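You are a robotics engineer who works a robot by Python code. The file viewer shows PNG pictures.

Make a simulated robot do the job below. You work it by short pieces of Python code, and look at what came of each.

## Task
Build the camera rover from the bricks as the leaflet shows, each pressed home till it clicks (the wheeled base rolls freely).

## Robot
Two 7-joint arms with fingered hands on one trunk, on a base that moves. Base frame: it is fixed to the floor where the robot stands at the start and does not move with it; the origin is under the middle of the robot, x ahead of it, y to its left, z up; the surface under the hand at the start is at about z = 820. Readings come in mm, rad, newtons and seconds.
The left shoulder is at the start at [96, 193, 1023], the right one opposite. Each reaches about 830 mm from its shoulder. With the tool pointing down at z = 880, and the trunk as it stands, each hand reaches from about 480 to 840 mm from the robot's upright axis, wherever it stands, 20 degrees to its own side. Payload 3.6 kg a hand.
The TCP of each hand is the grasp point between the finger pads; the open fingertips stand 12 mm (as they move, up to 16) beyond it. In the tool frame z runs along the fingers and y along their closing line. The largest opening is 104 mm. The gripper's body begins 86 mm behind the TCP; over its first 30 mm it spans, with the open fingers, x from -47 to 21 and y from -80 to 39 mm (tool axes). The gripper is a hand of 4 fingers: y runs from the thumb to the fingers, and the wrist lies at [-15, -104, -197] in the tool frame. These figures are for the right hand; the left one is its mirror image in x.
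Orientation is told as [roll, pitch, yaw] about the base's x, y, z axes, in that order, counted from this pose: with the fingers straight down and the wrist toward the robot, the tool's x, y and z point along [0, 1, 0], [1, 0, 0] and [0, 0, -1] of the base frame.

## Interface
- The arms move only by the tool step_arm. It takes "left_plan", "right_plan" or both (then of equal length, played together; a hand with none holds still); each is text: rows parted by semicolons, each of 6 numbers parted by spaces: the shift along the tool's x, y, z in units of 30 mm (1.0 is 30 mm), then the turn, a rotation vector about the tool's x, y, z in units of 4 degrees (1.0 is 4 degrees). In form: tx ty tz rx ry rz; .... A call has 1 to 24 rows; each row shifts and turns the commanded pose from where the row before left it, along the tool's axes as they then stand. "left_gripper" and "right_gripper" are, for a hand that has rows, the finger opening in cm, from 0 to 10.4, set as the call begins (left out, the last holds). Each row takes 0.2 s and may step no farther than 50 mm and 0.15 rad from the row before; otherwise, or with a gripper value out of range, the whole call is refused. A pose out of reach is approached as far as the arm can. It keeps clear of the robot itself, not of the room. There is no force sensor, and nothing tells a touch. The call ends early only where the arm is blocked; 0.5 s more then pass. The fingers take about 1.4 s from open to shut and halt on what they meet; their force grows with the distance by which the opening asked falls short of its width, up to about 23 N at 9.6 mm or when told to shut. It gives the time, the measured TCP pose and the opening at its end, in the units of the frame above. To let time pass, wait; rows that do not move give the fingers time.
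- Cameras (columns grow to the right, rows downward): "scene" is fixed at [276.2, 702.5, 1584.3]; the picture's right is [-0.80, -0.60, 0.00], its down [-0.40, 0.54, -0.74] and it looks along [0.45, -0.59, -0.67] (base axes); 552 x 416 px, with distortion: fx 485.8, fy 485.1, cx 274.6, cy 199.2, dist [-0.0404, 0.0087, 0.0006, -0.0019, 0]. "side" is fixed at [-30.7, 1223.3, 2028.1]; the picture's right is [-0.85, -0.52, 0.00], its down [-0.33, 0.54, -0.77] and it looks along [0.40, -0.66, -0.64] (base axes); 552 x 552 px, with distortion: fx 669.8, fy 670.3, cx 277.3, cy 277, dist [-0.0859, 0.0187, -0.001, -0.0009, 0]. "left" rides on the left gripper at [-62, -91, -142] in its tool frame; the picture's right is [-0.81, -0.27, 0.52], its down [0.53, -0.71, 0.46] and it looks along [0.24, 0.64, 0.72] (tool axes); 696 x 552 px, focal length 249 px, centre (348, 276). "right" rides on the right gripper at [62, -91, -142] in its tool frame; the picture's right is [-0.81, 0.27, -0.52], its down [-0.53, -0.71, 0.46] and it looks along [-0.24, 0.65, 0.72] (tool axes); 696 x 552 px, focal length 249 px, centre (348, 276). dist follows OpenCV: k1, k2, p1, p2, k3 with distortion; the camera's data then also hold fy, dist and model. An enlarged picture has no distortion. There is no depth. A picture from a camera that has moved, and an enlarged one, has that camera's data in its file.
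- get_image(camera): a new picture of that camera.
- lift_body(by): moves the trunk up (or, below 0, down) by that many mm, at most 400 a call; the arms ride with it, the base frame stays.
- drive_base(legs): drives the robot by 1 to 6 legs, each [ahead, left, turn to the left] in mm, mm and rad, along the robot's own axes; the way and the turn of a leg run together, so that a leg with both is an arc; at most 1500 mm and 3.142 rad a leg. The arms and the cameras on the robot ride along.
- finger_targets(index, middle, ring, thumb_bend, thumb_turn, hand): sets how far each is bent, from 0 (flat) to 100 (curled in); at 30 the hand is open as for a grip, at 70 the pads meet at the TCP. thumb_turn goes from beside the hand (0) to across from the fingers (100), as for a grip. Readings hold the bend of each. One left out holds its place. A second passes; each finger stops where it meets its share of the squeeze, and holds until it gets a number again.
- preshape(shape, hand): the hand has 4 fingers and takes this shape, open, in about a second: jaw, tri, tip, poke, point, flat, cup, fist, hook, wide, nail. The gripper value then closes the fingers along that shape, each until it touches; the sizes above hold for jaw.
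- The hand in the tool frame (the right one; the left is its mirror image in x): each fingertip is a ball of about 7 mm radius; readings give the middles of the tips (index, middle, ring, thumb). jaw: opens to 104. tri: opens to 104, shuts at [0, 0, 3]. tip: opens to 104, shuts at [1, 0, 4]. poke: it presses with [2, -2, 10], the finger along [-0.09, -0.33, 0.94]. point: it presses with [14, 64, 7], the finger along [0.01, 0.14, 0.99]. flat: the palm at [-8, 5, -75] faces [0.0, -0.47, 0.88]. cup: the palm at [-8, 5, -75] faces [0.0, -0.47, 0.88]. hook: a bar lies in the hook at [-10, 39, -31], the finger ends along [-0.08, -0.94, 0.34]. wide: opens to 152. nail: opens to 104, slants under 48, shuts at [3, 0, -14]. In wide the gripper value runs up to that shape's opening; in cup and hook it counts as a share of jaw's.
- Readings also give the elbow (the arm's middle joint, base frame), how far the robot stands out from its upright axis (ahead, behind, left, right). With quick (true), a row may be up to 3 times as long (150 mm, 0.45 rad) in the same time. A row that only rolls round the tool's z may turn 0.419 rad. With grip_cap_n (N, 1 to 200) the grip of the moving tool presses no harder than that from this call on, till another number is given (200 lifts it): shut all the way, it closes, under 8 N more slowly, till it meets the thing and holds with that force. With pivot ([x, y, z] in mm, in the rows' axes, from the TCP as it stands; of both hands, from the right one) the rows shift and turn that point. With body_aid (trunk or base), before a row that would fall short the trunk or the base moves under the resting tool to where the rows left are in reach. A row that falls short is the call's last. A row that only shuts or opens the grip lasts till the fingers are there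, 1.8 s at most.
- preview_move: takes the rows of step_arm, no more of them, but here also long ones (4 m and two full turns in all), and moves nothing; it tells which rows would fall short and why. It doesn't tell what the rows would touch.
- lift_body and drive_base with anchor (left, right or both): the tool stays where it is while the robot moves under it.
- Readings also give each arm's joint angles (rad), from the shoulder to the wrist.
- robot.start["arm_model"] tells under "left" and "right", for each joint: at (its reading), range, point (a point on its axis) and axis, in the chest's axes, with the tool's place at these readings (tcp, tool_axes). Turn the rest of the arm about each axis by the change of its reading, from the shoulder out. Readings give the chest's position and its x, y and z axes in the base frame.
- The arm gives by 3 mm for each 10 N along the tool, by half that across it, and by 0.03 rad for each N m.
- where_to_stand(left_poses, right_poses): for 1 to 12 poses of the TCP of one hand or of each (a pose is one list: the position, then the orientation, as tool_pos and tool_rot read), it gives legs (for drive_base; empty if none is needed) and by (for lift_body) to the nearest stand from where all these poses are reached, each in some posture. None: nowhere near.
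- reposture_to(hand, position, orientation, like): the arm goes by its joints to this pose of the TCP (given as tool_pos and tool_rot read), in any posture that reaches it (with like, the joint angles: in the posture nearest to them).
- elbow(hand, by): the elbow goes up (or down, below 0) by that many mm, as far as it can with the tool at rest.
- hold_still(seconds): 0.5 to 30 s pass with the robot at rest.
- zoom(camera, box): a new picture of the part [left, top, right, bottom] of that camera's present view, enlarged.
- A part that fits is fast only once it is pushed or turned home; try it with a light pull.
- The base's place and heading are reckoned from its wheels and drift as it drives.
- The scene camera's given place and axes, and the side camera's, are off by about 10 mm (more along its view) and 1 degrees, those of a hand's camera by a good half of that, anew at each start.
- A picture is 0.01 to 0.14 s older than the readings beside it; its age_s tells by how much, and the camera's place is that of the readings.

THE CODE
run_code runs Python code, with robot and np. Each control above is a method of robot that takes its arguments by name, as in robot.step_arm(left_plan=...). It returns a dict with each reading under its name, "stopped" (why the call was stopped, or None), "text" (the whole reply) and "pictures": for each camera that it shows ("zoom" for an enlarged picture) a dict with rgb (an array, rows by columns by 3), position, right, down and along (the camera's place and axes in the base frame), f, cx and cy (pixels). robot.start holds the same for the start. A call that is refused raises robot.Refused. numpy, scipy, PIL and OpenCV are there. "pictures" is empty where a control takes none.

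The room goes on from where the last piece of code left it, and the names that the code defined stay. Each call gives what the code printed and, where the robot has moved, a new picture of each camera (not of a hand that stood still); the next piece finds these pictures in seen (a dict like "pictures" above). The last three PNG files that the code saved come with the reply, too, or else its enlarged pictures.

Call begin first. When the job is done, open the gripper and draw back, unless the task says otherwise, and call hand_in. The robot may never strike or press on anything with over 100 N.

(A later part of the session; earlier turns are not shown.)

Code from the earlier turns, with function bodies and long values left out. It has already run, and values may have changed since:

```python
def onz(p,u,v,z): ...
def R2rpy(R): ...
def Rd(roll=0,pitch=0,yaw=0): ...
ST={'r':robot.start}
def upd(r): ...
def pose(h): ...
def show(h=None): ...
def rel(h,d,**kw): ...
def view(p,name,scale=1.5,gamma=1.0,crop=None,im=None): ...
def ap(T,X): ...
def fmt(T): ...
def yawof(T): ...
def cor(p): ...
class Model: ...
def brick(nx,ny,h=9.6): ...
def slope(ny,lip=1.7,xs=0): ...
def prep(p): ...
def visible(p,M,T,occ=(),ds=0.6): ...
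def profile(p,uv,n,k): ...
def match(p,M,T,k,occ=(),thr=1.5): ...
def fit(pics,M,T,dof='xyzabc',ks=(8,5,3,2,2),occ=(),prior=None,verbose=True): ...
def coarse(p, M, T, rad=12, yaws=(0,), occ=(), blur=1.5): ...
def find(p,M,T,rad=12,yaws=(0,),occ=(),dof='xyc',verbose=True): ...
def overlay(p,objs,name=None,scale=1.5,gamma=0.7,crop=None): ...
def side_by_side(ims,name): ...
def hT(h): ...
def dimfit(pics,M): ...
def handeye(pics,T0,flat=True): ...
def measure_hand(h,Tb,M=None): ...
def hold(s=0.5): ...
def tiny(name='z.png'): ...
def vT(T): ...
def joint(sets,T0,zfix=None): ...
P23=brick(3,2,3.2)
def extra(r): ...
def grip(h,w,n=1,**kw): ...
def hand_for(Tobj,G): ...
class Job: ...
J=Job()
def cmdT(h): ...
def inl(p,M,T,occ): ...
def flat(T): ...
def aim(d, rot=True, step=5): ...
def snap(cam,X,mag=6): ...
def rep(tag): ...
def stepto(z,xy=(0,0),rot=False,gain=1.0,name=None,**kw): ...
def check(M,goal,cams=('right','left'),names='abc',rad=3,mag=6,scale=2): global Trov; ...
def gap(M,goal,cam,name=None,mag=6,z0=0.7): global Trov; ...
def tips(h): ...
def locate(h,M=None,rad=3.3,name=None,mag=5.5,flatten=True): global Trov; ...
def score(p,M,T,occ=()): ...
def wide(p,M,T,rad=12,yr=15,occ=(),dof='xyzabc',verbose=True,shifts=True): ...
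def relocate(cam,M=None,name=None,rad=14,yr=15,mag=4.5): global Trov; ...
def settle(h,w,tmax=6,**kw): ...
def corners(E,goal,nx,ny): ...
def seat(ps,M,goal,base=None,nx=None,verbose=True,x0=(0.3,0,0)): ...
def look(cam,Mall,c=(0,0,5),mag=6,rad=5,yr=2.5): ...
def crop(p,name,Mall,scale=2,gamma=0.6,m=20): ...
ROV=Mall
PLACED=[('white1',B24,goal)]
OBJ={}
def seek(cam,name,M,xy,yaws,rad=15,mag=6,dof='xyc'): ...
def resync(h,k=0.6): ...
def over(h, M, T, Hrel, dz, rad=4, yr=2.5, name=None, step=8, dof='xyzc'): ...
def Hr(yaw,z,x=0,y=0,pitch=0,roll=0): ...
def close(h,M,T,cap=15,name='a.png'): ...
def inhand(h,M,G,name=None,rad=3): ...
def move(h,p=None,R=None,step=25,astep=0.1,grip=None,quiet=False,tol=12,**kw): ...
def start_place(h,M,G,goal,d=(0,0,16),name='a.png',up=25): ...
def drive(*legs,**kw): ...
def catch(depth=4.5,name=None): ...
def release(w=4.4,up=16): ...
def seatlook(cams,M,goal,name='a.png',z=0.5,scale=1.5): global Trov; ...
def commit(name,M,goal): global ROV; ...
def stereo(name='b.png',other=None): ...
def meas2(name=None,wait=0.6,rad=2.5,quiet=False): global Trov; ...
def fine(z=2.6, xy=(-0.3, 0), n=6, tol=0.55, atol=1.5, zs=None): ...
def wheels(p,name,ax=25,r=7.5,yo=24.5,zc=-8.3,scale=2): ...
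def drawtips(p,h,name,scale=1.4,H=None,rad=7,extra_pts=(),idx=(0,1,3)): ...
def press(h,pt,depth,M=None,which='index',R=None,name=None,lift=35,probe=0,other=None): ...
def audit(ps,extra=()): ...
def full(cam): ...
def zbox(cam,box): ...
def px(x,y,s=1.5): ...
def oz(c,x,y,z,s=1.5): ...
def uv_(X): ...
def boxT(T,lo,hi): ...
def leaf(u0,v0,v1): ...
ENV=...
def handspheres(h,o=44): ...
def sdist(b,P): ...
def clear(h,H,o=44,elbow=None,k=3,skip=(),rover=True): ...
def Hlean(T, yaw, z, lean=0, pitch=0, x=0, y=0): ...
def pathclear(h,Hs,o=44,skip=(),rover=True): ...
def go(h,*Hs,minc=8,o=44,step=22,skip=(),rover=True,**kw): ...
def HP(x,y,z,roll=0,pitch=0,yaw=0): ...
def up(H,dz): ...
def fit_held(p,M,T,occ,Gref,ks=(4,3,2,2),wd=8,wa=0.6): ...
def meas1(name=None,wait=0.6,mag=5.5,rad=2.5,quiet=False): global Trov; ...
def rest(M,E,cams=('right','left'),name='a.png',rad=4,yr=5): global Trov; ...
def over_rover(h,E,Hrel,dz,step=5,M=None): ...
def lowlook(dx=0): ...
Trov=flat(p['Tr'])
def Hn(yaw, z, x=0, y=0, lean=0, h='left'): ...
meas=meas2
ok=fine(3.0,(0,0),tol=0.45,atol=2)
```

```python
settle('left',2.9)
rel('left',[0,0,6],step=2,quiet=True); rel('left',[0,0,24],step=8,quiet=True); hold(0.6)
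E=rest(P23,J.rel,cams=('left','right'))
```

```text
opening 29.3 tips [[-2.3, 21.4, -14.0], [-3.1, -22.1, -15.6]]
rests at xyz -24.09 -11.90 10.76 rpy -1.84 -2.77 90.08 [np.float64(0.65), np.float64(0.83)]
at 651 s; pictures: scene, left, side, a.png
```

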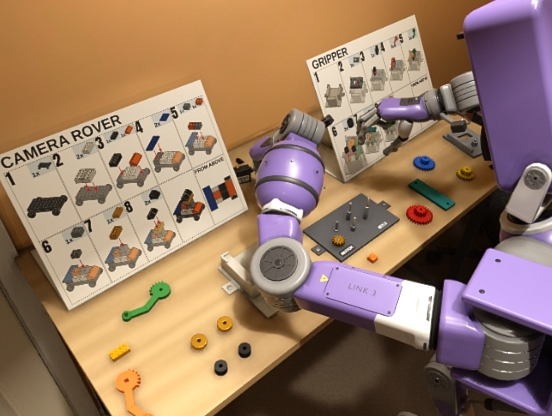

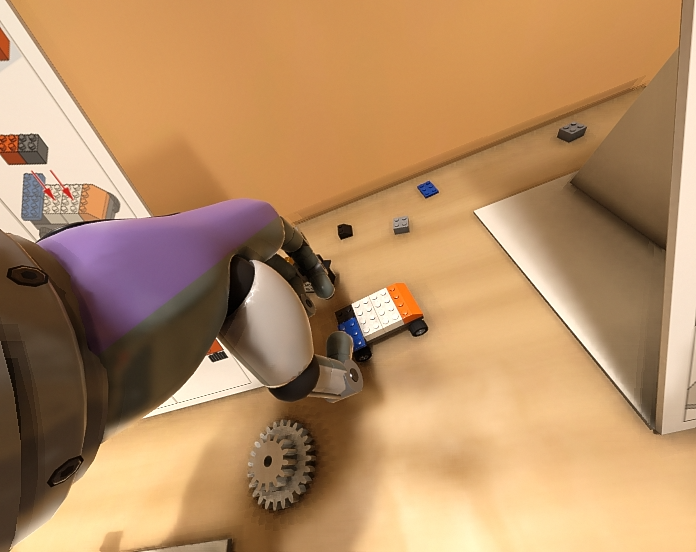

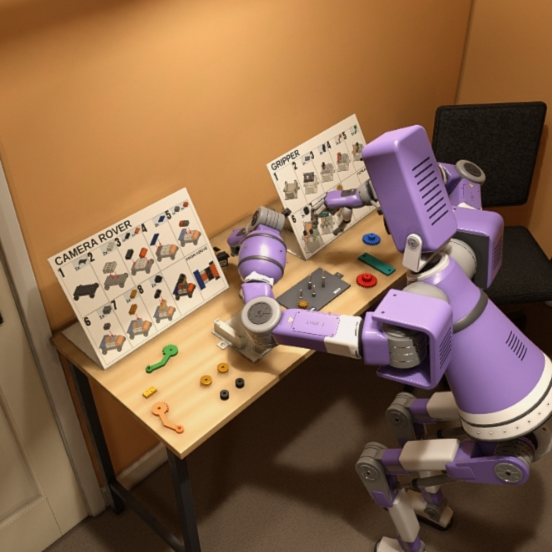

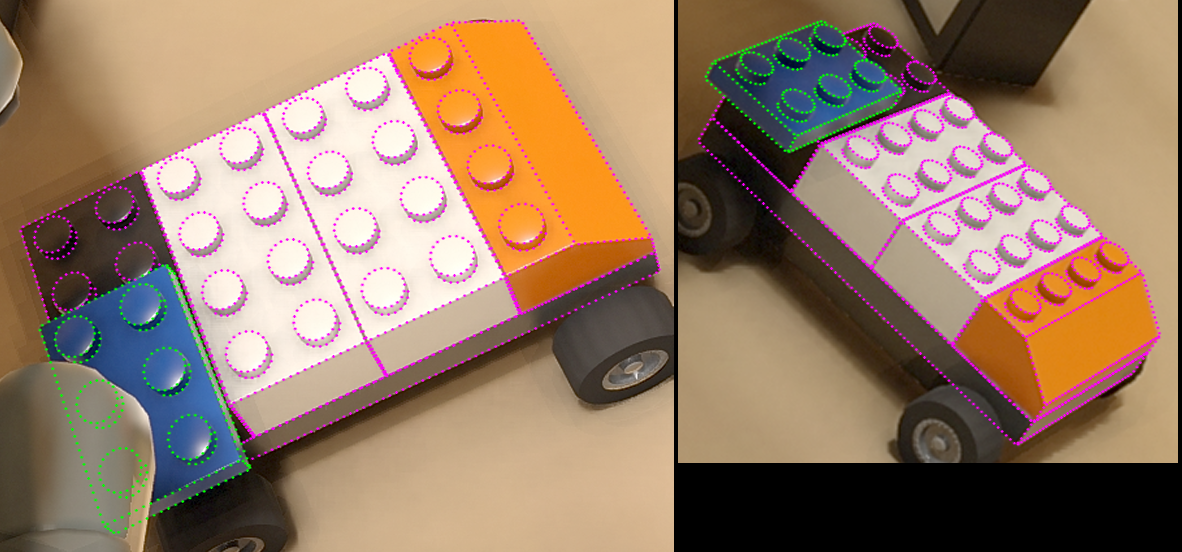

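```python
rel('left',[0,0,25],quiet=True)
upd(robot.preshape(shape='tri',hand='left')); hold(1.0); settle('left',4.4,grip_cap_n=200); print(ST['r']['left_fingertips'])
press('left',[-23.4,-7.3,15.6],13.5,M=ROV+P23.moved(E),which='middle',R=Rd(7,0,yawof(Trov)+90),probe=4,other='right',name='b.png')
E=seatlook(['right','left'],P23,J.goal,z=0.2,scale=2.2)
```

```text
opening 43.8 tips [[-8.4, 29.8, 4.5], [0.1, -29.2, 2.5]]
[[-8.4, 29.8, 4.5], [8.4, 29.1, 4.0], [25.2, -7.3, -56.2], [0.1, -29.2, 2.5]]
tip was over point by [ 0.2 -0.8  2.8] tilt at light press 0.4 lag 12.6 tip [ 8.8 27.8  3.7]
seat z 0.64 tilt -1.9 0.8 (-16,-24):0.92 (-32,-24):1.15 (-16,-0):0.13 (-32,-0):0.36 sc [np.float64(0.8), np.float64(0.75)]
at 669 s; pictures: scene, left, side, b.png, a.png
```

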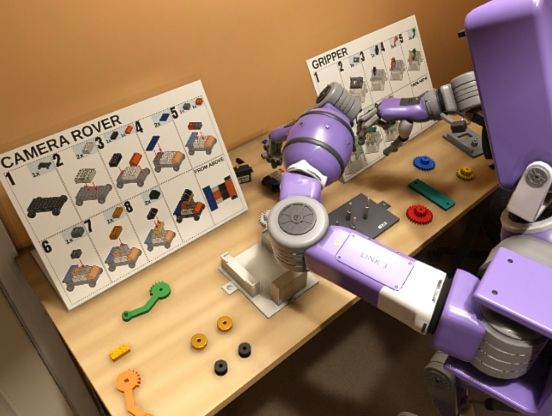

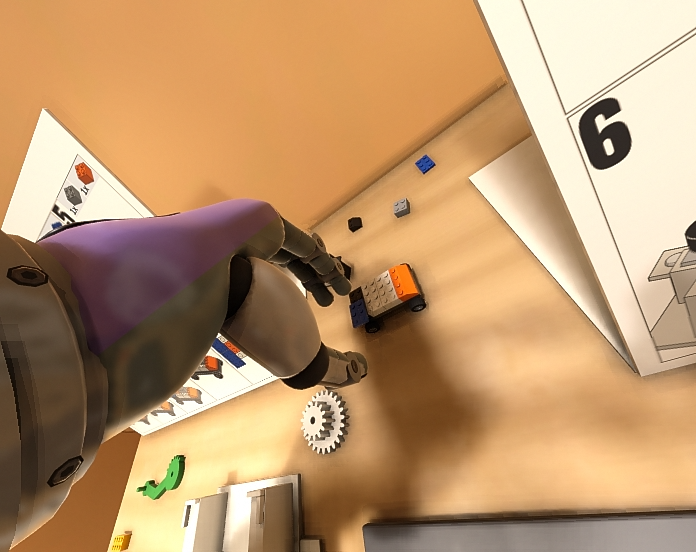

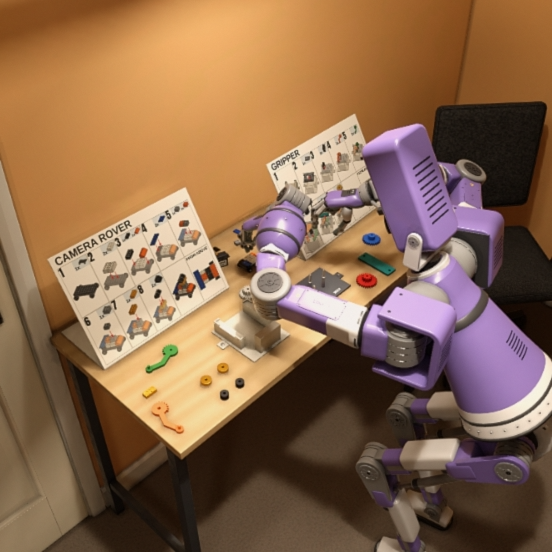

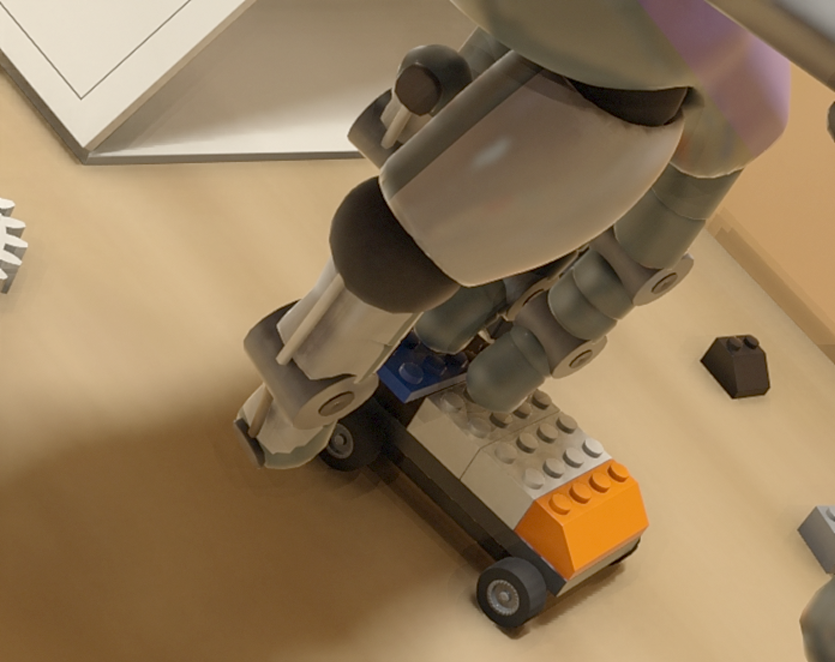

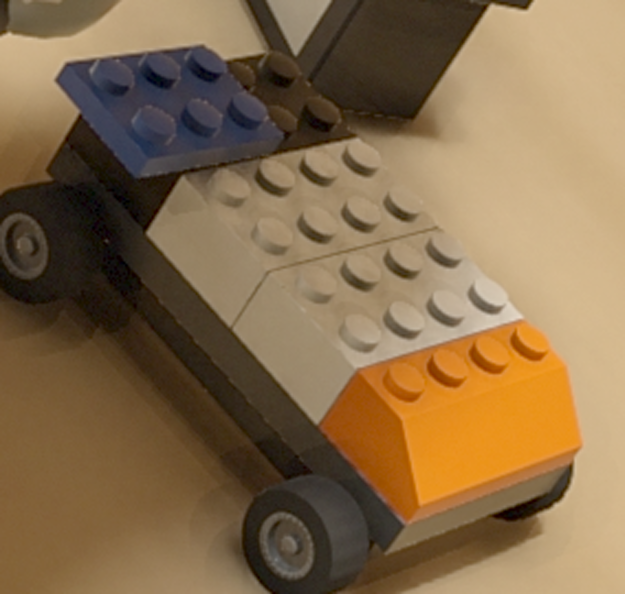

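```python
print(fmt(Trov)); Trov[2,3]=835.8
press('left',[-23.8,-10.2,15.0],14.5,M=ROV+P23.moved(E),which='middle',R=Rd(3,0,min(yawof(Trov)+90,0)),probe=4,other='right',name='b.png')
E=seatlook(['right','left'],P23,J.goal,z=0.2,scale=2.2); print(fmt(Trov))
```

```text
xyz 800.70 -38.27 835.11 rpy 0.00 0.00 -100.80
tip was over point by [1.2 0.4 2.5] tilt at light press 0.2 lag 14.5 tip [ 8.9 27.8  4.4]
seat z -0.02 tilt -0.0 -0.6 (-16,-24):0.06 (-32,-24):-0.09 (-16,-0):0.05 (-32,-0):-0.10 sc [np.float64(0.75), np.float64(0.72)]
xyz 801.93 -38.24 834.59 rpy 0.00 0.00 -102.81
at 680 s; pictures: scene, left, side, b.png, a.png
```

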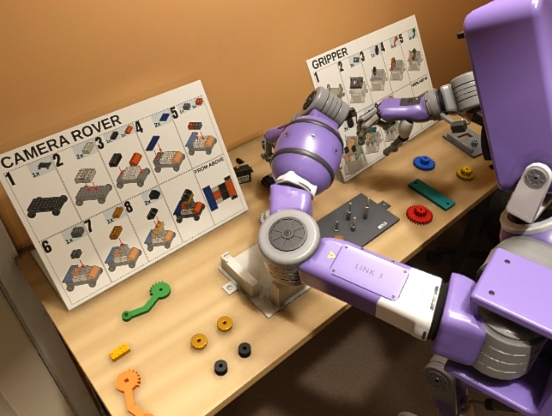

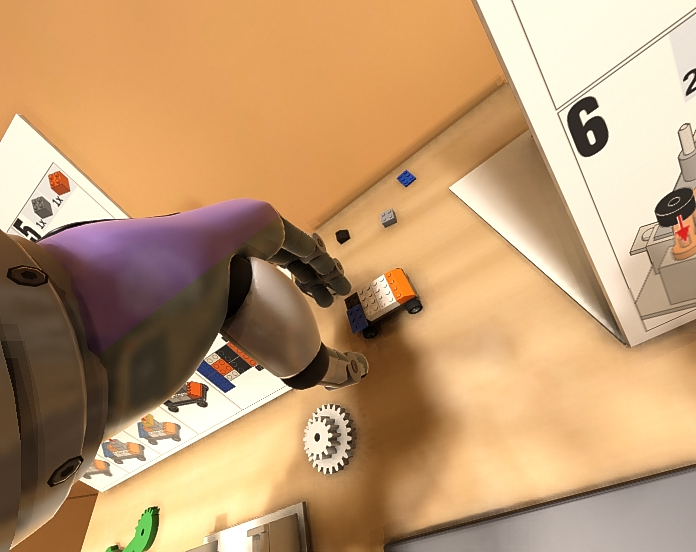

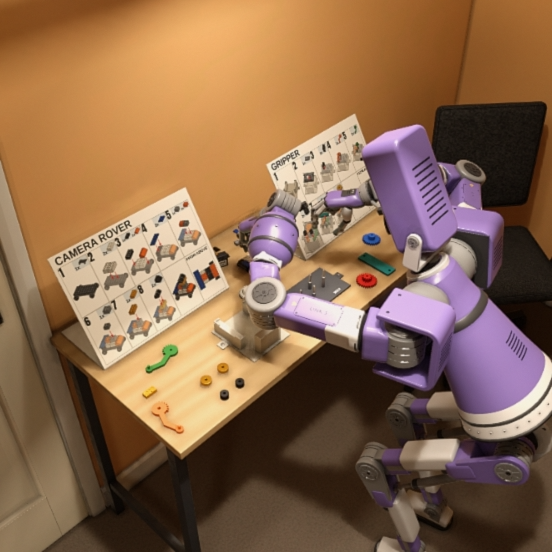

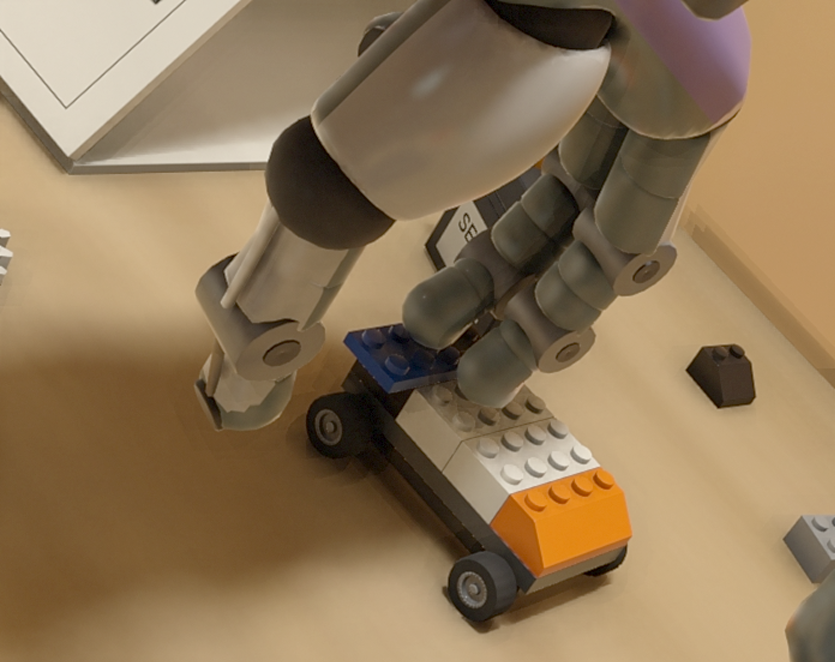

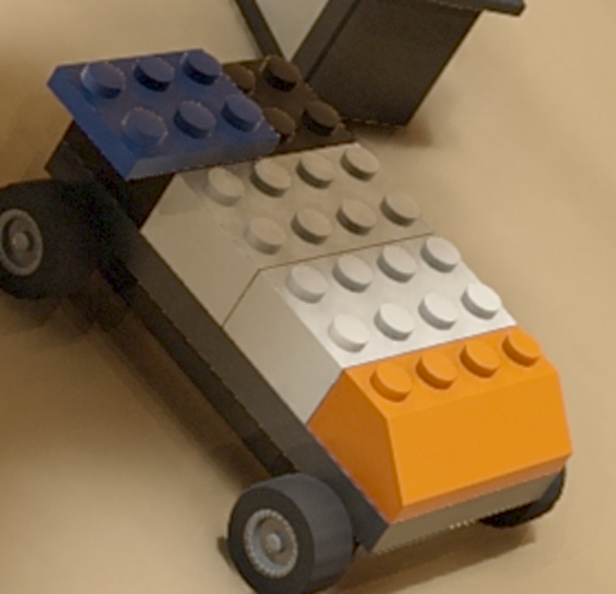

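```python
import inspect
print([p if isinstance(p,str) else p[0] for p in PLACED])
print(fmt(J.goal), J.h)
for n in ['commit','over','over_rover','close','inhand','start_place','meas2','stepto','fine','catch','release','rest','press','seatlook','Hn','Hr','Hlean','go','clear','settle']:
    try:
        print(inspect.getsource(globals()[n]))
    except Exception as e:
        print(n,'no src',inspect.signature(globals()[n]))
```

```text
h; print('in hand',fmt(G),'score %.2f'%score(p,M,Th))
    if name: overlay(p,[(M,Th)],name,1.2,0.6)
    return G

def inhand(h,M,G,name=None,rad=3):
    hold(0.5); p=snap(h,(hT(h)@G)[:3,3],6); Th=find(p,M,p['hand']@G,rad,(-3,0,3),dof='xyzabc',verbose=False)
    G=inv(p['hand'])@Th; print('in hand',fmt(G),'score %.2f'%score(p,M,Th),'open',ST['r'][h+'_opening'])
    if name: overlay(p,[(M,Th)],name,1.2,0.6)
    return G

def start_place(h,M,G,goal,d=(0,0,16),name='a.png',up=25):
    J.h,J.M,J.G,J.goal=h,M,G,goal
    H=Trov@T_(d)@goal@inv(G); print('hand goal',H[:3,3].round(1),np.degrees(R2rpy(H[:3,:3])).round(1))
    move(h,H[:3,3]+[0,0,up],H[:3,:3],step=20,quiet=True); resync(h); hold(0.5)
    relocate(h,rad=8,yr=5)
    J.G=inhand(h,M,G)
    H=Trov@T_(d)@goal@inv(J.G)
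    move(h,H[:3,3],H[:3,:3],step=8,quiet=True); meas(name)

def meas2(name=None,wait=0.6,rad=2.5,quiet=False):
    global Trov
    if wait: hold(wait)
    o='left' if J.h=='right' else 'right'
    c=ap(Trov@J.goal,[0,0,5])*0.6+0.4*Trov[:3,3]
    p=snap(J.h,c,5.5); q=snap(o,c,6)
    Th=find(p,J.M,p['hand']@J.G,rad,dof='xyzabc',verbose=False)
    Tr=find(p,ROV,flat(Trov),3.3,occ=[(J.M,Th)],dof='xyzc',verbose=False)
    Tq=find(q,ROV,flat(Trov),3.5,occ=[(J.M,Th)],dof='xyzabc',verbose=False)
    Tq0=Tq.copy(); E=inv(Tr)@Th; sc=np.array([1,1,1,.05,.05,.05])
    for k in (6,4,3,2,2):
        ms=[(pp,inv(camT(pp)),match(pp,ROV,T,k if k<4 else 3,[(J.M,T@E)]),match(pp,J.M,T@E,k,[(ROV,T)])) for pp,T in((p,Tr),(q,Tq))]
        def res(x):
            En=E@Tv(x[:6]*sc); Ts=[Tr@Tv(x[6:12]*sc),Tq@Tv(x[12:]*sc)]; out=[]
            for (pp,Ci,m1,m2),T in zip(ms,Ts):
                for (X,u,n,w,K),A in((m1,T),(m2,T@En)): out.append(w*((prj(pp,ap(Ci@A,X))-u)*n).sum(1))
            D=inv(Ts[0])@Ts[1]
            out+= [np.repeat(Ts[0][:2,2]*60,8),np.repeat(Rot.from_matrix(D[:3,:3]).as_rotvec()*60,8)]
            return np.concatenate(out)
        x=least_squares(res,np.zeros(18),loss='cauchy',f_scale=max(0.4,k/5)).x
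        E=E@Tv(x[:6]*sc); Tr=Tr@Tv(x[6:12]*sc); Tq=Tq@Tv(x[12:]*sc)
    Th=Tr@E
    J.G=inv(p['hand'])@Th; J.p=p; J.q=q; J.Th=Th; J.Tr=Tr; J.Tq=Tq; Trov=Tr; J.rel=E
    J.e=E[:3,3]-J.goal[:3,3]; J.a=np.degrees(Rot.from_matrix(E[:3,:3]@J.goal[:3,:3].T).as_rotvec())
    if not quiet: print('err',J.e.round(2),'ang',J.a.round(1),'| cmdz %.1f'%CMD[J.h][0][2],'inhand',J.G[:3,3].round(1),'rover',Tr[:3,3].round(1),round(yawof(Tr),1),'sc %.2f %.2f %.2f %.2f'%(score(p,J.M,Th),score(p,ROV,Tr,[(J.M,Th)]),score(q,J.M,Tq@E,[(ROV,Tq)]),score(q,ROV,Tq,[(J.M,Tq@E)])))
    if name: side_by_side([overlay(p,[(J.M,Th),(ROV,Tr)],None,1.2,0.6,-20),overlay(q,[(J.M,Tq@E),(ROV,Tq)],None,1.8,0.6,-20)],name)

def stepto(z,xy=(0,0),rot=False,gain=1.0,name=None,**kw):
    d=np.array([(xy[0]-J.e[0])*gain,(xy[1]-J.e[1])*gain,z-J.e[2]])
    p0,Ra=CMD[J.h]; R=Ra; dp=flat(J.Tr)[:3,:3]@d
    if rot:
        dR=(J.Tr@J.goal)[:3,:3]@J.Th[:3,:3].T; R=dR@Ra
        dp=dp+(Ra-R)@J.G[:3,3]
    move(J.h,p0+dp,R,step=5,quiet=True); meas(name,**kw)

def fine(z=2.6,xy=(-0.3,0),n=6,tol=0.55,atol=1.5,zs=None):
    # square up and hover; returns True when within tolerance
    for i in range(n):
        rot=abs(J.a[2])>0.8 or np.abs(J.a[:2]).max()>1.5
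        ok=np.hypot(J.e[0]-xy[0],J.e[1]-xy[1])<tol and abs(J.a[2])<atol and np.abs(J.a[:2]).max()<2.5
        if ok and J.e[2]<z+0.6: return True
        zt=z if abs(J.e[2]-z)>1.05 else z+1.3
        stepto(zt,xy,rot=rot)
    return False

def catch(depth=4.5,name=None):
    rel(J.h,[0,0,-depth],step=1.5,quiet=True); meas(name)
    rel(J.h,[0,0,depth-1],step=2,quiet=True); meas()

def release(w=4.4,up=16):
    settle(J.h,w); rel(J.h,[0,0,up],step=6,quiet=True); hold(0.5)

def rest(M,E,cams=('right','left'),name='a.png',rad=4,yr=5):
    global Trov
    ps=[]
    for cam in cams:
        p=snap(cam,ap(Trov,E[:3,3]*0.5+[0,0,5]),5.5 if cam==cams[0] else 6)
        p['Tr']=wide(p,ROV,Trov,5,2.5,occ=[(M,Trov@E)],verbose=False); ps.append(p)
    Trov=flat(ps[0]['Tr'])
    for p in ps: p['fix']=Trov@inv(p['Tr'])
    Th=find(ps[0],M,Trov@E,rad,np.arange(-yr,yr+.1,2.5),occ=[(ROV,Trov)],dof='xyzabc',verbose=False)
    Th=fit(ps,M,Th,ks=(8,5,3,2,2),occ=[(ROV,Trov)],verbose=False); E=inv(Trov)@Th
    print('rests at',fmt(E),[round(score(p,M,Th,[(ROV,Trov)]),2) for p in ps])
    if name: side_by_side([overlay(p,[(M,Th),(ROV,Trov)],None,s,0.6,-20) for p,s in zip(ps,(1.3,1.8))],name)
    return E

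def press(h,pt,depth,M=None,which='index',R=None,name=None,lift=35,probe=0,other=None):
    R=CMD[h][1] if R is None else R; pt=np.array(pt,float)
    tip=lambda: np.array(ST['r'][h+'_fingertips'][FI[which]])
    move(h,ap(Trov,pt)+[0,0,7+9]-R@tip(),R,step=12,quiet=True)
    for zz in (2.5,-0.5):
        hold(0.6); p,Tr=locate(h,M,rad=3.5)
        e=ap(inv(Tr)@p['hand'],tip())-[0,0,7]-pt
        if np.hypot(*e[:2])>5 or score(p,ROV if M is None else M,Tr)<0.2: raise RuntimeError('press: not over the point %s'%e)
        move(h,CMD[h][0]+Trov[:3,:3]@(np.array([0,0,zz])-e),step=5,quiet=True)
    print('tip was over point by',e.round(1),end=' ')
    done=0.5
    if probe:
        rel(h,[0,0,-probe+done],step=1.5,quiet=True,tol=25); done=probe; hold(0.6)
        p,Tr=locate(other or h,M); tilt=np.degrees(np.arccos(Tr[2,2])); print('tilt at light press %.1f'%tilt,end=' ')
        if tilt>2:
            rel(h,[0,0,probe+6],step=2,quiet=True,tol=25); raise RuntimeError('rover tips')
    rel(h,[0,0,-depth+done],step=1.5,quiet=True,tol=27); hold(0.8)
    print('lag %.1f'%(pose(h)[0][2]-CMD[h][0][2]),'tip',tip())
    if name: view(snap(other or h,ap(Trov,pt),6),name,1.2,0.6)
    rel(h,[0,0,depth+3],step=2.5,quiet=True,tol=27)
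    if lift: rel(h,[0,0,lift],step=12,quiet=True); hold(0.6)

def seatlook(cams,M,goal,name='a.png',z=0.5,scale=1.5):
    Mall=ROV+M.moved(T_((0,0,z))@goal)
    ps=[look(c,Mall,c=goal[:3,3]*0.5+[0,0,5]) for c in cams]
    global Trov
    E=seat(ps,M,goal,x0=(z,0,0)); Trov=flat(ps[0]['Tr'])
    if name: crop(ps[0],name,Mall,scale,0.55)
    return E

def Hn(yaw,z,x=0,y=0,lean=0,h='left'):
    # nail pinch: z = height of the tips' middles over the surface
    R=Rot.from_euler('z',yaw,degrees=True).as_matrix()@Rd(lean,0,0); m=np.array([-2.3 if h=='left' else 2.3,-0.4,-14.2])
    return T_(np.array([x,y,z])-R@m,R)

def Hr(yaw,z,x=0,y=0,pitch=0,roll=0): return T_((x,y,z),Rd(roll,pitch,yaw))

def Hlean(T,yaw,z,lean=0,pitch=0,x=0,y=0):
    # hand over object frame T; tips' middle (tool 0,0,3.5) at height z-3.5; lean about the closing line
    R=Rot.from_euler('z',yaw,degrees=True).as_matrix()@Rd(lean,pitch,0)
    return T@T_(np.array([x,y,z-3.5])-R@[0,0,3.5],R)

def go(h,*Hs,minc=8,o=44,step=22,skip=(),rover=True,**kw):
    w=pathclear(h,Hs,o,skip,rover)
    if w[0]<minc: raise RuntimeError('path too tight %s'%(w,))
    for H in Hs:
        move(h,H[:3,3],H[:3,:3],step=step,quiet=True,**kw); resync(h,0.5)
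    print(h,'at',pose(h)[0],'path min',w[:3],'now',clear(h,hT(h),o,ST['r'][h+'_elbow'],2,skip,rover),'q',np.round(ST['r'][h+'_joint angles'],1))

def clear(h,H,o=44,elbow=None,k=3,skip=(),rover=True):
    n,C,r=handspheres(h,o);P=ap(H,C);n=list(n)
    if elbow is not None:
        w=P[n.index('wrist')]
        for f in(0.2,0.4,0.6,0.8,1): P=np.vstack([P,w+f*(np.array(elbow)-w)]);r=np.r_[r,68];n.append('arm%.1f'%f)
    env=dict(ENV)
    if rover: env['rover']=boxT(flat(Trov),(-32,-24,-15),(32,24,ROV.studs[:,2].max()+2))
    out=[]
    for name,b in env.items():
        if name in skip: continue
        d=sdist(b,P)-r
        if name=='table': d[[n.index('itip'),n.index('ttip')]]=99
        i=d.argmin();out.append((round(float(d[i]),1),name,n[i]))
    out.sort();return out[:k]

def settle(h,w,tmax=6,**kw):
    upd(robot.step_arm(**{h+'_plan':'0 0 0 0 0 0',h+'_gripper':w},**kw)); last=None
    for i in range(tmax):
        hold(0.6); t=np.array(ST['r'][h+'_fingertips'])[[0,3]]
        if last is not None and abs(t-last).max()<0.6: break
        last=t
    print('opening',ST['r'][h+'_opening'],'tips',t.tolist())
at 680 s; pictures: none, as the robot has not moved
```

```python
print([p if isinstance(p,str) else p[0] for p in PLACED])
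print(fmt(J.goal), J.h)
```

```text
['white1', 'white2', 'black', 'oslope']
xyz -24.00 -12.00 9.60 rpy 0.00 0.00 90.00 left
at 680 s; pictures: none, as the robot has not moved
```

```python
commit('blue2',P23,J.goal)
for c,n in (('scene','a.png'),('left','b.png'),('right','c.png')):
    p=full(c); view(p,n,1.5,0.7)
print(fmt(Trov)); show() if False else None
print(pose('left'),pose('right'))
print({k:fmt(v) for k,v in OBJ.items()})
print(ENV.keys())
```

```text
xyz 801.93 -38.24 834.59 rpy 0.00 0.00 -102.81
(array([763.3, -15.5, 898.6]), array([[ 0.18769223,  0.98219064,  0.0085543 ],
       [ 0.9806319 , -0.18787642,  0.05534921],
       [ 0.05597062, -0.002     , -0.99843041]])) (array([ 614.1, -144.8,  955. ]), array([[-0.33411318,  0.88970755,  0.31110908],
       [ 0.94234477,  0.3087288 ,  0.12912342],
       [ 0.01883374,  0.33631385, -0.94156162]]))
{'oslope': 'xyz 836.75 -112.39 820.00 rpy 0.00 0.00 -51.89', 'grey1': 'xyz 891.02 -102.11 820.00 rpy 0.00 0.00 -27.05', 'blue1': 'xyz 925.01 -154.40 820.00 rpy 0.00 0.00 -6.89', 'white2': 'xyz 534.13 117.90 820.00 rpy 0.00 0.00 67.95', 'orange': 'xyz 505.84 38.04 820.00 rpy 0.00 0.00 -9.71', 'black': 'xyz 607.91 -176.74 820.00 rpy 0.00 0.00 68.75', 'grey2': 'xyz 890.69 -301.75 820.00 rpy 0.00 0.00 -4.44', 'bslope1': 'xyz 928.17 -46.79 820.00 rpy 0.00 0.00 -106.66', 'blue2': 'xyz 832.29 476.57 820.00 rpy 0.00 0.00 31.00', 'yellow': 'xyz 744.55 490.61 820.00 rpy 0.00 0.00 78.03'}
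dict_keys(['gleaf', 'gfoot', 'gstrut', 'rleaf', 'rfoot', 'wall', 'servo', 'gear', 'board', 'pegs', 'fixture', 'table', 'green'])
at 680 s; pictures: a.png, b.png, c.png
```

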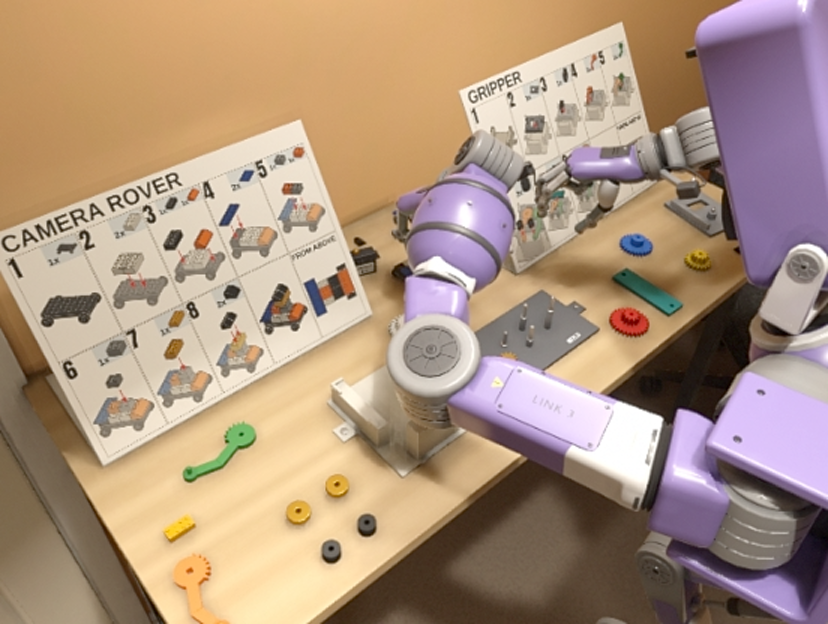

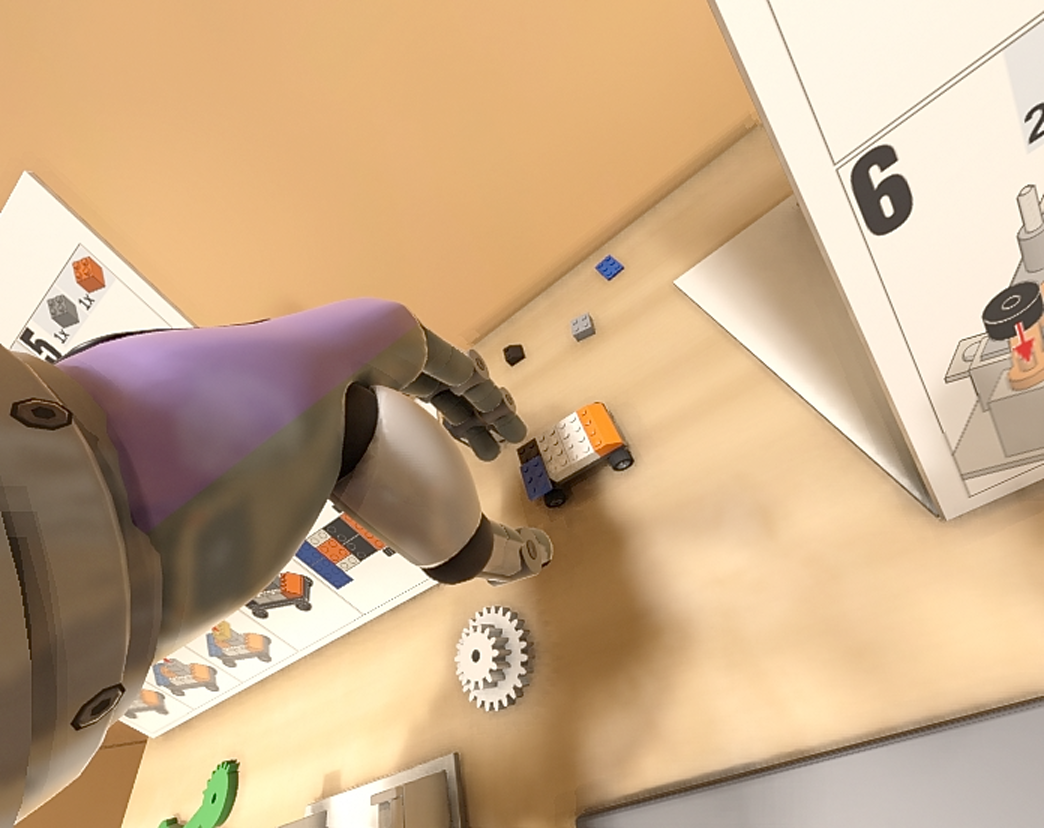

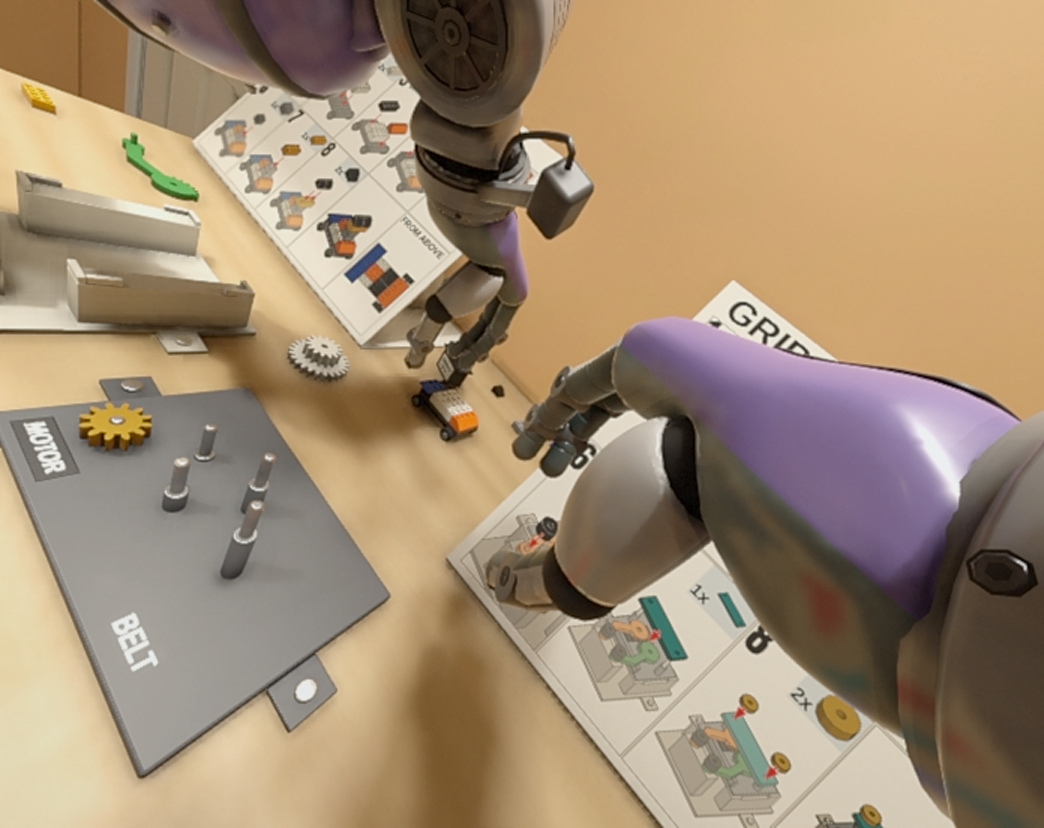

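```python
print(ST['r']['text'])
print(uv_(Trov[:3,3]))
am=robot.start['arm_model']['left']; print(am)
T=OBJ['blue1']
for lean in (-20,-15,15,20):
    H=T@Hn(-90,1.5,lean=lean)
    print(lean,H[:3,3].round(1),np.degrees(R2rpy(H[:3,:3])).round(1),'wrist',ap(H,[15,-104,-197]).round(0),clear('left',H,26,None,4))
```

```text
time_s: 680.4
left_tool_pos: [763.3, -15.5, 898.6]
left_tool_rot: [0.056, 0.002, -0.189]
left_opening: 43.9
left_shape: tri
left_bend: [52.0, 53.0, 95.0, 53.0, 100.0]
left_fingertips: [[-9.5, 30.0, 3.6], [8.9, 28.8, 4.5], [25.2, -7.3, -56.2], [0.1, -30.3, 3.0]]
left_joint angles: [2.159, 0.227, -1.269, 1.518, 0.918, -1.566, 0.984]
left_elbow: [554.0, 264.0, 1019.7]
right_tool_pos: [614.1, -144.8, 955.0]
right_tool_rot: [0.02, -0.343, 0.334]
right_opening: 43.6
right_shape: tri
right_bend: [52.0, 53.0, 95.0, 53.0, 100.0]
right_fingertips: [[8.8, 29.2, 3.9], [-9.1, 28.7, 4.4], [-25.6, -6.6, -55.1], [1.1, -30.0, 2.4]]
right_joint angles: [2.046, 1.347, -1.021, 2.512, 1.124, -1.161, 0.927]
right_elbow: [337.4, -463.7, 1023.7]
trunk travel left (down, up): [-252.0, 284.0]
robot x, y, heading: [144.7, 24.1, -0.005]
stands out: [682.0, 291.0, 304.0, 558.0]
chest position: [227.5, 26.6, 1037.3]
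chest axes: [[0.8025, -0.0008, -0.5967], [0.001, 1.0, 0.0], [0.5967, -0.0006, 0.8025]]
[795.46843387 108.53956447 834.58841823]
{'at': [2.28725, 1.06046, -0.70459, 2.14309, 1.52646, -2.0101, 0.9547], 'range': [[-1.15192, 2.96706], [-0.40143, 2.56563], [-2.56563, 2.56563], [0.03491, 2.51327], [-2.86234, 2.86234], [-2.00713, 2.00713], [-3.00197, 3.00197]], 'point': [[20.0, 124.6, 0.0], [20.0, 192.6, 0.0], [54.5, 274.3, 30.0], [132.8, 455.6, 127.7], [116.5, 403.9, 207.7], [65.3, 259.3, 329.4], [118.1, 259.3, 314.0]], 'axis': [[0.0, -1.0, 0.0], [-0.6567, 0.0, 0.7541], [-0.3684, -0.8725, -0.3208], [0.9267, -0.3722, -0.052], [0.2618, 0.7386, -0.6213], [-0.2284, -0.578, -0.7834], [-0.96, -0.0001, 0.2799]], 'slides': [False, False, False, False, False, False, False], 'tcp': [267.0, 244.3, 233.8], 'tool_axes': [[-0.0001, 1.0, -0.0003], [0.8013, 0.0003, 0.5983], [0.5983, -0.0001, -0.8013]]}
-20 [ 922.3 -154.5  807.4] [-20.    0.  -96.9] wrist [1016.  -61.  987.] [(-75.8, 'wall', 'wrist'), (-7.7, 'table', 't2'), (52.4, 'gfoot', 'itip'), (79.1, 'rleaf', 'wrist')]
-15 [ 923.5 -154.6  807.2] [-15.    0.  -96.9] wrist [1001.  -59.  994.] [(-61.0, 'wall', 'wrist'), (-7.4, 'table', 't2'), (52.8, 'gfoot', 'i2'), (67.7, 'rleaf', 'wrist')]
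15 [ 930.8 -155.5  808.4] [ 15.    0.  -96.9] wrist [ 907.  -48. 1003.] [(-6.2, 'table', 't2'), (26.2, 'wall', 'm2'), (32.3, 'rleaf', 'wrist'), (46.1, 'gfoot', 'i3')]
20 [ 931.9 -155.6  808.9] [ 20.    0.  -96.9] wrist [892. -46. 999.] [(-6.1, 'table', 't2'), (29.8, 'wall', 'm2'), (32.8, 'rleaf', 'wrist'), (42.2, 'servo', 'cam')]
at 680 s; pictures: none, as the robot has not moved
```

```python
def PL(H): return [*map(float,H[:3,3]),*map(float,R2rpy(H[:3,:3]))]
T=OBJ['blue1']
for lean in (15,30):
    H=T@Hn(-90,1.5,lean=lean)
    r=robot.where_to_stand(left_poses=[PL(H)]); print(lean,r['text'])
for yaw,lean in ((0,-20),(0,20),(0,30)):
    H=T@Hn(yaw,1.5,lean=lean)
    print(yaw,lean,'wrist',ap(H,[15,-104,-197]).round(0),clear('left',H,34,None,4))
    r=robot.where_to_stand(left_poses=[PL(H)]); print(r['text'])
print(robot.start['text'][:1500])
for k,b in ENV.items(): print(k,b)
```

```text
15 legs: [[225.0, -75.0, 0.0]]
by: 0.0
30 legs: [[150.0, -150.0, 0.0]]
by: 0.0
0 -20 wrist [832. -64. 987.] [(-7.7, 'table', 't2'), (12.8, 'wall', 'i4'), (26.7, 'gfoot', 't2'), (34.4, 'gleaf', 'cam')]
legs: [[150.0, -150.0, 0.0]]
by: 0.0
0 20 wrist [ 817. -188.  999.] [(-30.8, 'gstrut', 'cam'), (-24.0, 'gleaf', 'wrist'), (-6.1, 'table', 't2'), (10.1, 'wall', 'kn')]
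legs: [[150.0, -225.0, 0.0]]
by: 0.0
0 30 wrist [ 813. -218.  988.] [(-47.2, 'gstrut', 'cam'), (-17.2, 'gleaf', 'wrist'), (-6.1, 'table', 't2'), (9.4, 'wall', 'kn')]
legs: [[150.0, -225.0, 0.0]]
by: 0.0
time_s: 0.0
left_tool_pos: [433.1, 244.8, 1062.0]
left_tool_rot: [-0.002, 0.0, 0.0]
left_opening: 103.3
left_shape: jaw
left_bend: [30.0, 30.0, 30.0, 30.0, 97.0]
left_fingertips: [[-6.1, 57.9, 3.2], [10.8, 59.1, 3.5], [28.1, 59.6, -0.4], [-0.7, -58.9, 1.6]]
left_joint angles: [2.286, 1.061, -0.705, 2.143, 1.527, -2.011, 0.955]
left_elbow: [261.3, 455.2, 1057.9]
right_tool_pos: [430.5, -214.1, 1063.3]
right_tool_rot: [0.0, 0.0, -0.001]
right_opening: 103.7
right_shape: jaw
right_bend: [30.0, 30.0, 30.0, 30.0, 97.0]
right_fingertips: [[5.8, 57.7, 3.5], [-11.1, 58.9, 4.5], [-28.1, 58.8, -0.3], [-0.1, -58.9, 1.8]]
right_joint angles: [2.368, 0.993, -0.792, 2.169, -1.595, 2.011, -2.073]
right_elbow: [278.5, -443.9, 1073.5]
trunk travel left (down, up): [-250.0, 286.0]
robot x, y, heading: [1.9, 0.1, 0.004]
stands out: [510.0, 292.0, 533.0, 518.0]
chest position: [80.3, -0.0, 1033.6]
chest axes: [[0.8012, 0.0, -0.5984], [0.0, 1.0, 0.0], [0.5984, 0.0, 0.8012]]
gleaf (array([[ 8.61632844e-01, -1.59694208e-01, -4.81753674e-01,
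        -2.04268556e+02],
       [ 1.82235525e-01,  9.83254908e-01, -1.19575578e-17,
         2.83050054e-14],
       [ 4.73686664e-01, -8.77926340e-02,  8.76306680e-01,
        -1.05032536e+03],
       [ 0.00000000e+00,  0.00000000e+00,  0.00000000e+00,
         1.00000000e+00]]), array([  -1., -430.,    0.]), array([  6.,  -9., 303.]))
gfoot (array([[ 0.98325491, -0.18223553,  0.        ,  0.        ],
       [ 0.18223553,  0.98325491,  0.        ,  0.        ],
       [ 0.        ,  0.        ,  1.        ,  0.        ],
       [ 0.        ,  0.        ,  0.        ,  1.        ]]), array([ 685., -430.,  820.]), array([878.,  -8., 824.]))
gstrut (array([[ 0.98325491, -0.18223553,  0.        ,  0.        ],
       [ 0.18223553,  0.98325491,  0.        ,  0.        ],
       [ 0.        ,  0.        ,  1.        ,  0.        ],
       [ 0.        ,  0.        ,  0.        ,  1.        ]]), array([ 780., -350.,  820.]), array([ 869.,  -90., 1075.]))
rleaf (array([[ 8.61632844e-01, -1.59694208e-01, -4.81753674e-01,
        -2.90146610e+02],
       [ 1.82235525e-01,  9.83254908e-01, -1.19575578e-17,
         1.49763376e-14],
       [ 4.73686664e-01, -8.77926340e-02,  8.76306680e-01,
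        -1.09753722e+03],
       [ 0.00000000e+00,  0.00000000e+00,  0.00000000e+00,
         1.00000000e+00]]), array([ -1., 216.,   0.]), array([  6., 648., 303.]))
rfoot (array([[ 0.98325491, -0.18223553,  0.        ,  0.        ],
       [ 0.18223553,  0.98325491,  0.        ,  0.        ],
       [ 0.        ,  0.        ,  1.        ,  0.        ],
       [ 0.        ,  0.        ,  0.        ,  1.        ]]), array([783., 215., 820.]), array([976., 640., 824.]))
wall (array([[ 0.98325491, -0.18223553,  0.        ,  0.        ],
       [ 0.18223553,  0.98325491,  0.        ,  0.        ],
       [ 0.        ,  0.        ,  1.        ,  0.        ],
       [ 0.        ,  0.        ,  0.        ,  1.        ]]), array([ 1000., -1500.,     0.]), array([1100., 1500., 2500.]))
servo (array([[ 0.98325491, -0.18223553,  0.        ,  0.        ],
       [ 0.18223553,  0.98325491,  0.        ,  0.        ],
       [ 0.        ,  0.        ,  1.        ,  0.        ],
       [ 0.        ,  0.        ,  0.        ,  1.        ]]), array([840., 138., 820.]), array([866., 200., 865.]))
gear (array([[ 0.98325491, -0.18223553,  0.        ,  0.        ],
       [ 0.18223553,  0.98325491,  0.        ,  0.        ],
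       [ 0.        ,  0.        ,  1.        ,  0.        ],
       [ 0.        ,  0.        ,  0.        ,  1.        ]]), array([690., 172., 820.]), array([752., 236., 842.]))
board (array([[ 0.98325491, -0.18223553,  0.        ,  0.        ],
       [ 0.18223553,  0.98325491,  0.        ,  0.        ],
       [ 0.        ,  0.        ,  1.        ,  0.        ],
       [ 0.        ,  0.        ,  0.        ,  1.        ]]), array([525.,  -5., 820.]), array([645., 185., 826.]))
pegs (array([[ 0.98325491, -0.18223553,  0.        ,  0.        ],
       [ 0.18223553,  0.98325491,  0.        ,  0.        ],
       [ 0.        ,  0.        ,  1.        ,  0.        ],
       [ 0.        ,  0.        ,  0.        ,  1.        ]]), array([555.,  45., 820.]), array([615., 160., 880.]))
fixture (array([[ 0.98325491, -0.18223553,  0.        ,  0.        ],
       [ 0.18223553,  0.98325491,  0.        ,  0.        ],
       [ 0.        ,  0.        ,  1.        ,  0.        ],
       [ 0.        ,  0.        ,  0.        ,  1.        ]]), array([525., 250., 820.]), array([690., 400., 875.]))
table (array([[ 0.98325491, -0.18223553,  0.        ,  0.        ],
       [ 0.18223553,  0.98325491,  0.        ,  0.        ],
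       [ 0.        ,  0.        ,  1.        ,  0.        ],
       [ 0.        ,  0.        ,  0.        ,  1.        ]]), array([ 445., -500.,  780.]), array([970., 690., 820.]))
green (array([[ 0.98325491, -0.18223553,  0.        ,  0.        ],
       [ 0.18223553,  0.98325491,  0.        ,  0.        ],
       [ 0.        ,  0.        ,  1.        ,  0.        ],
       [ 0.        ,  0.        ,  0.        ,  1.        ]]), array([680., 470., 820.]), array([745., 600., 836.]))
at 680 s; pictures: scene, side
```

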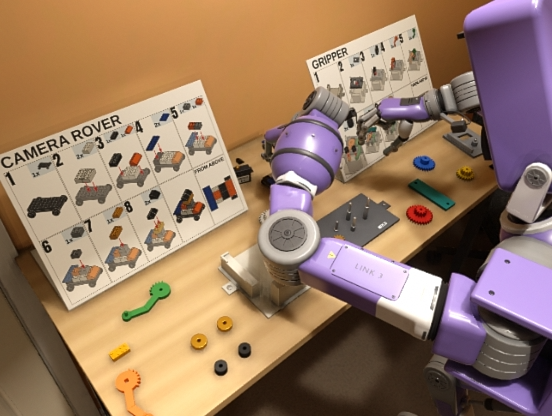

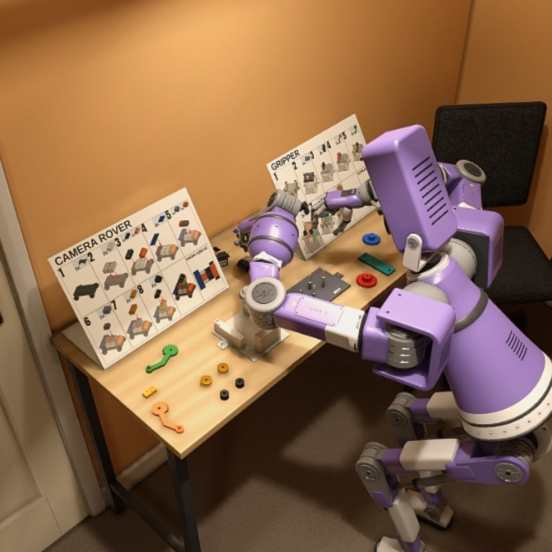

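```python
ps=full('side'); pc=full('scene')
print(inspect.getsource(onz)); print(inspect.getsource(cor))
view(ps,'a.png',2,0.6); view(pc,'b.png',2,0.6)
```

```text
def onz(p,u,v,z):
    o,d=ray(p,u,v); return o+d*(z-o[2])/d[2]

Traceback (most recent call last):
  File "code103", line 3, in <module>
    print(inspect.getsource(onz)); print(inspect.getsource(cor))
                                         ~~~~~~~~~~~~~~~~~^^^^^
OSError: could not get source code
at 680 s; pictures: none, as the robot has not moved
```

```python
view(ps,'a.png',2,0.6); view(pc,'b.png',2,0.6)
```

```text
at 680 s; pictures: a.png, b.png
```

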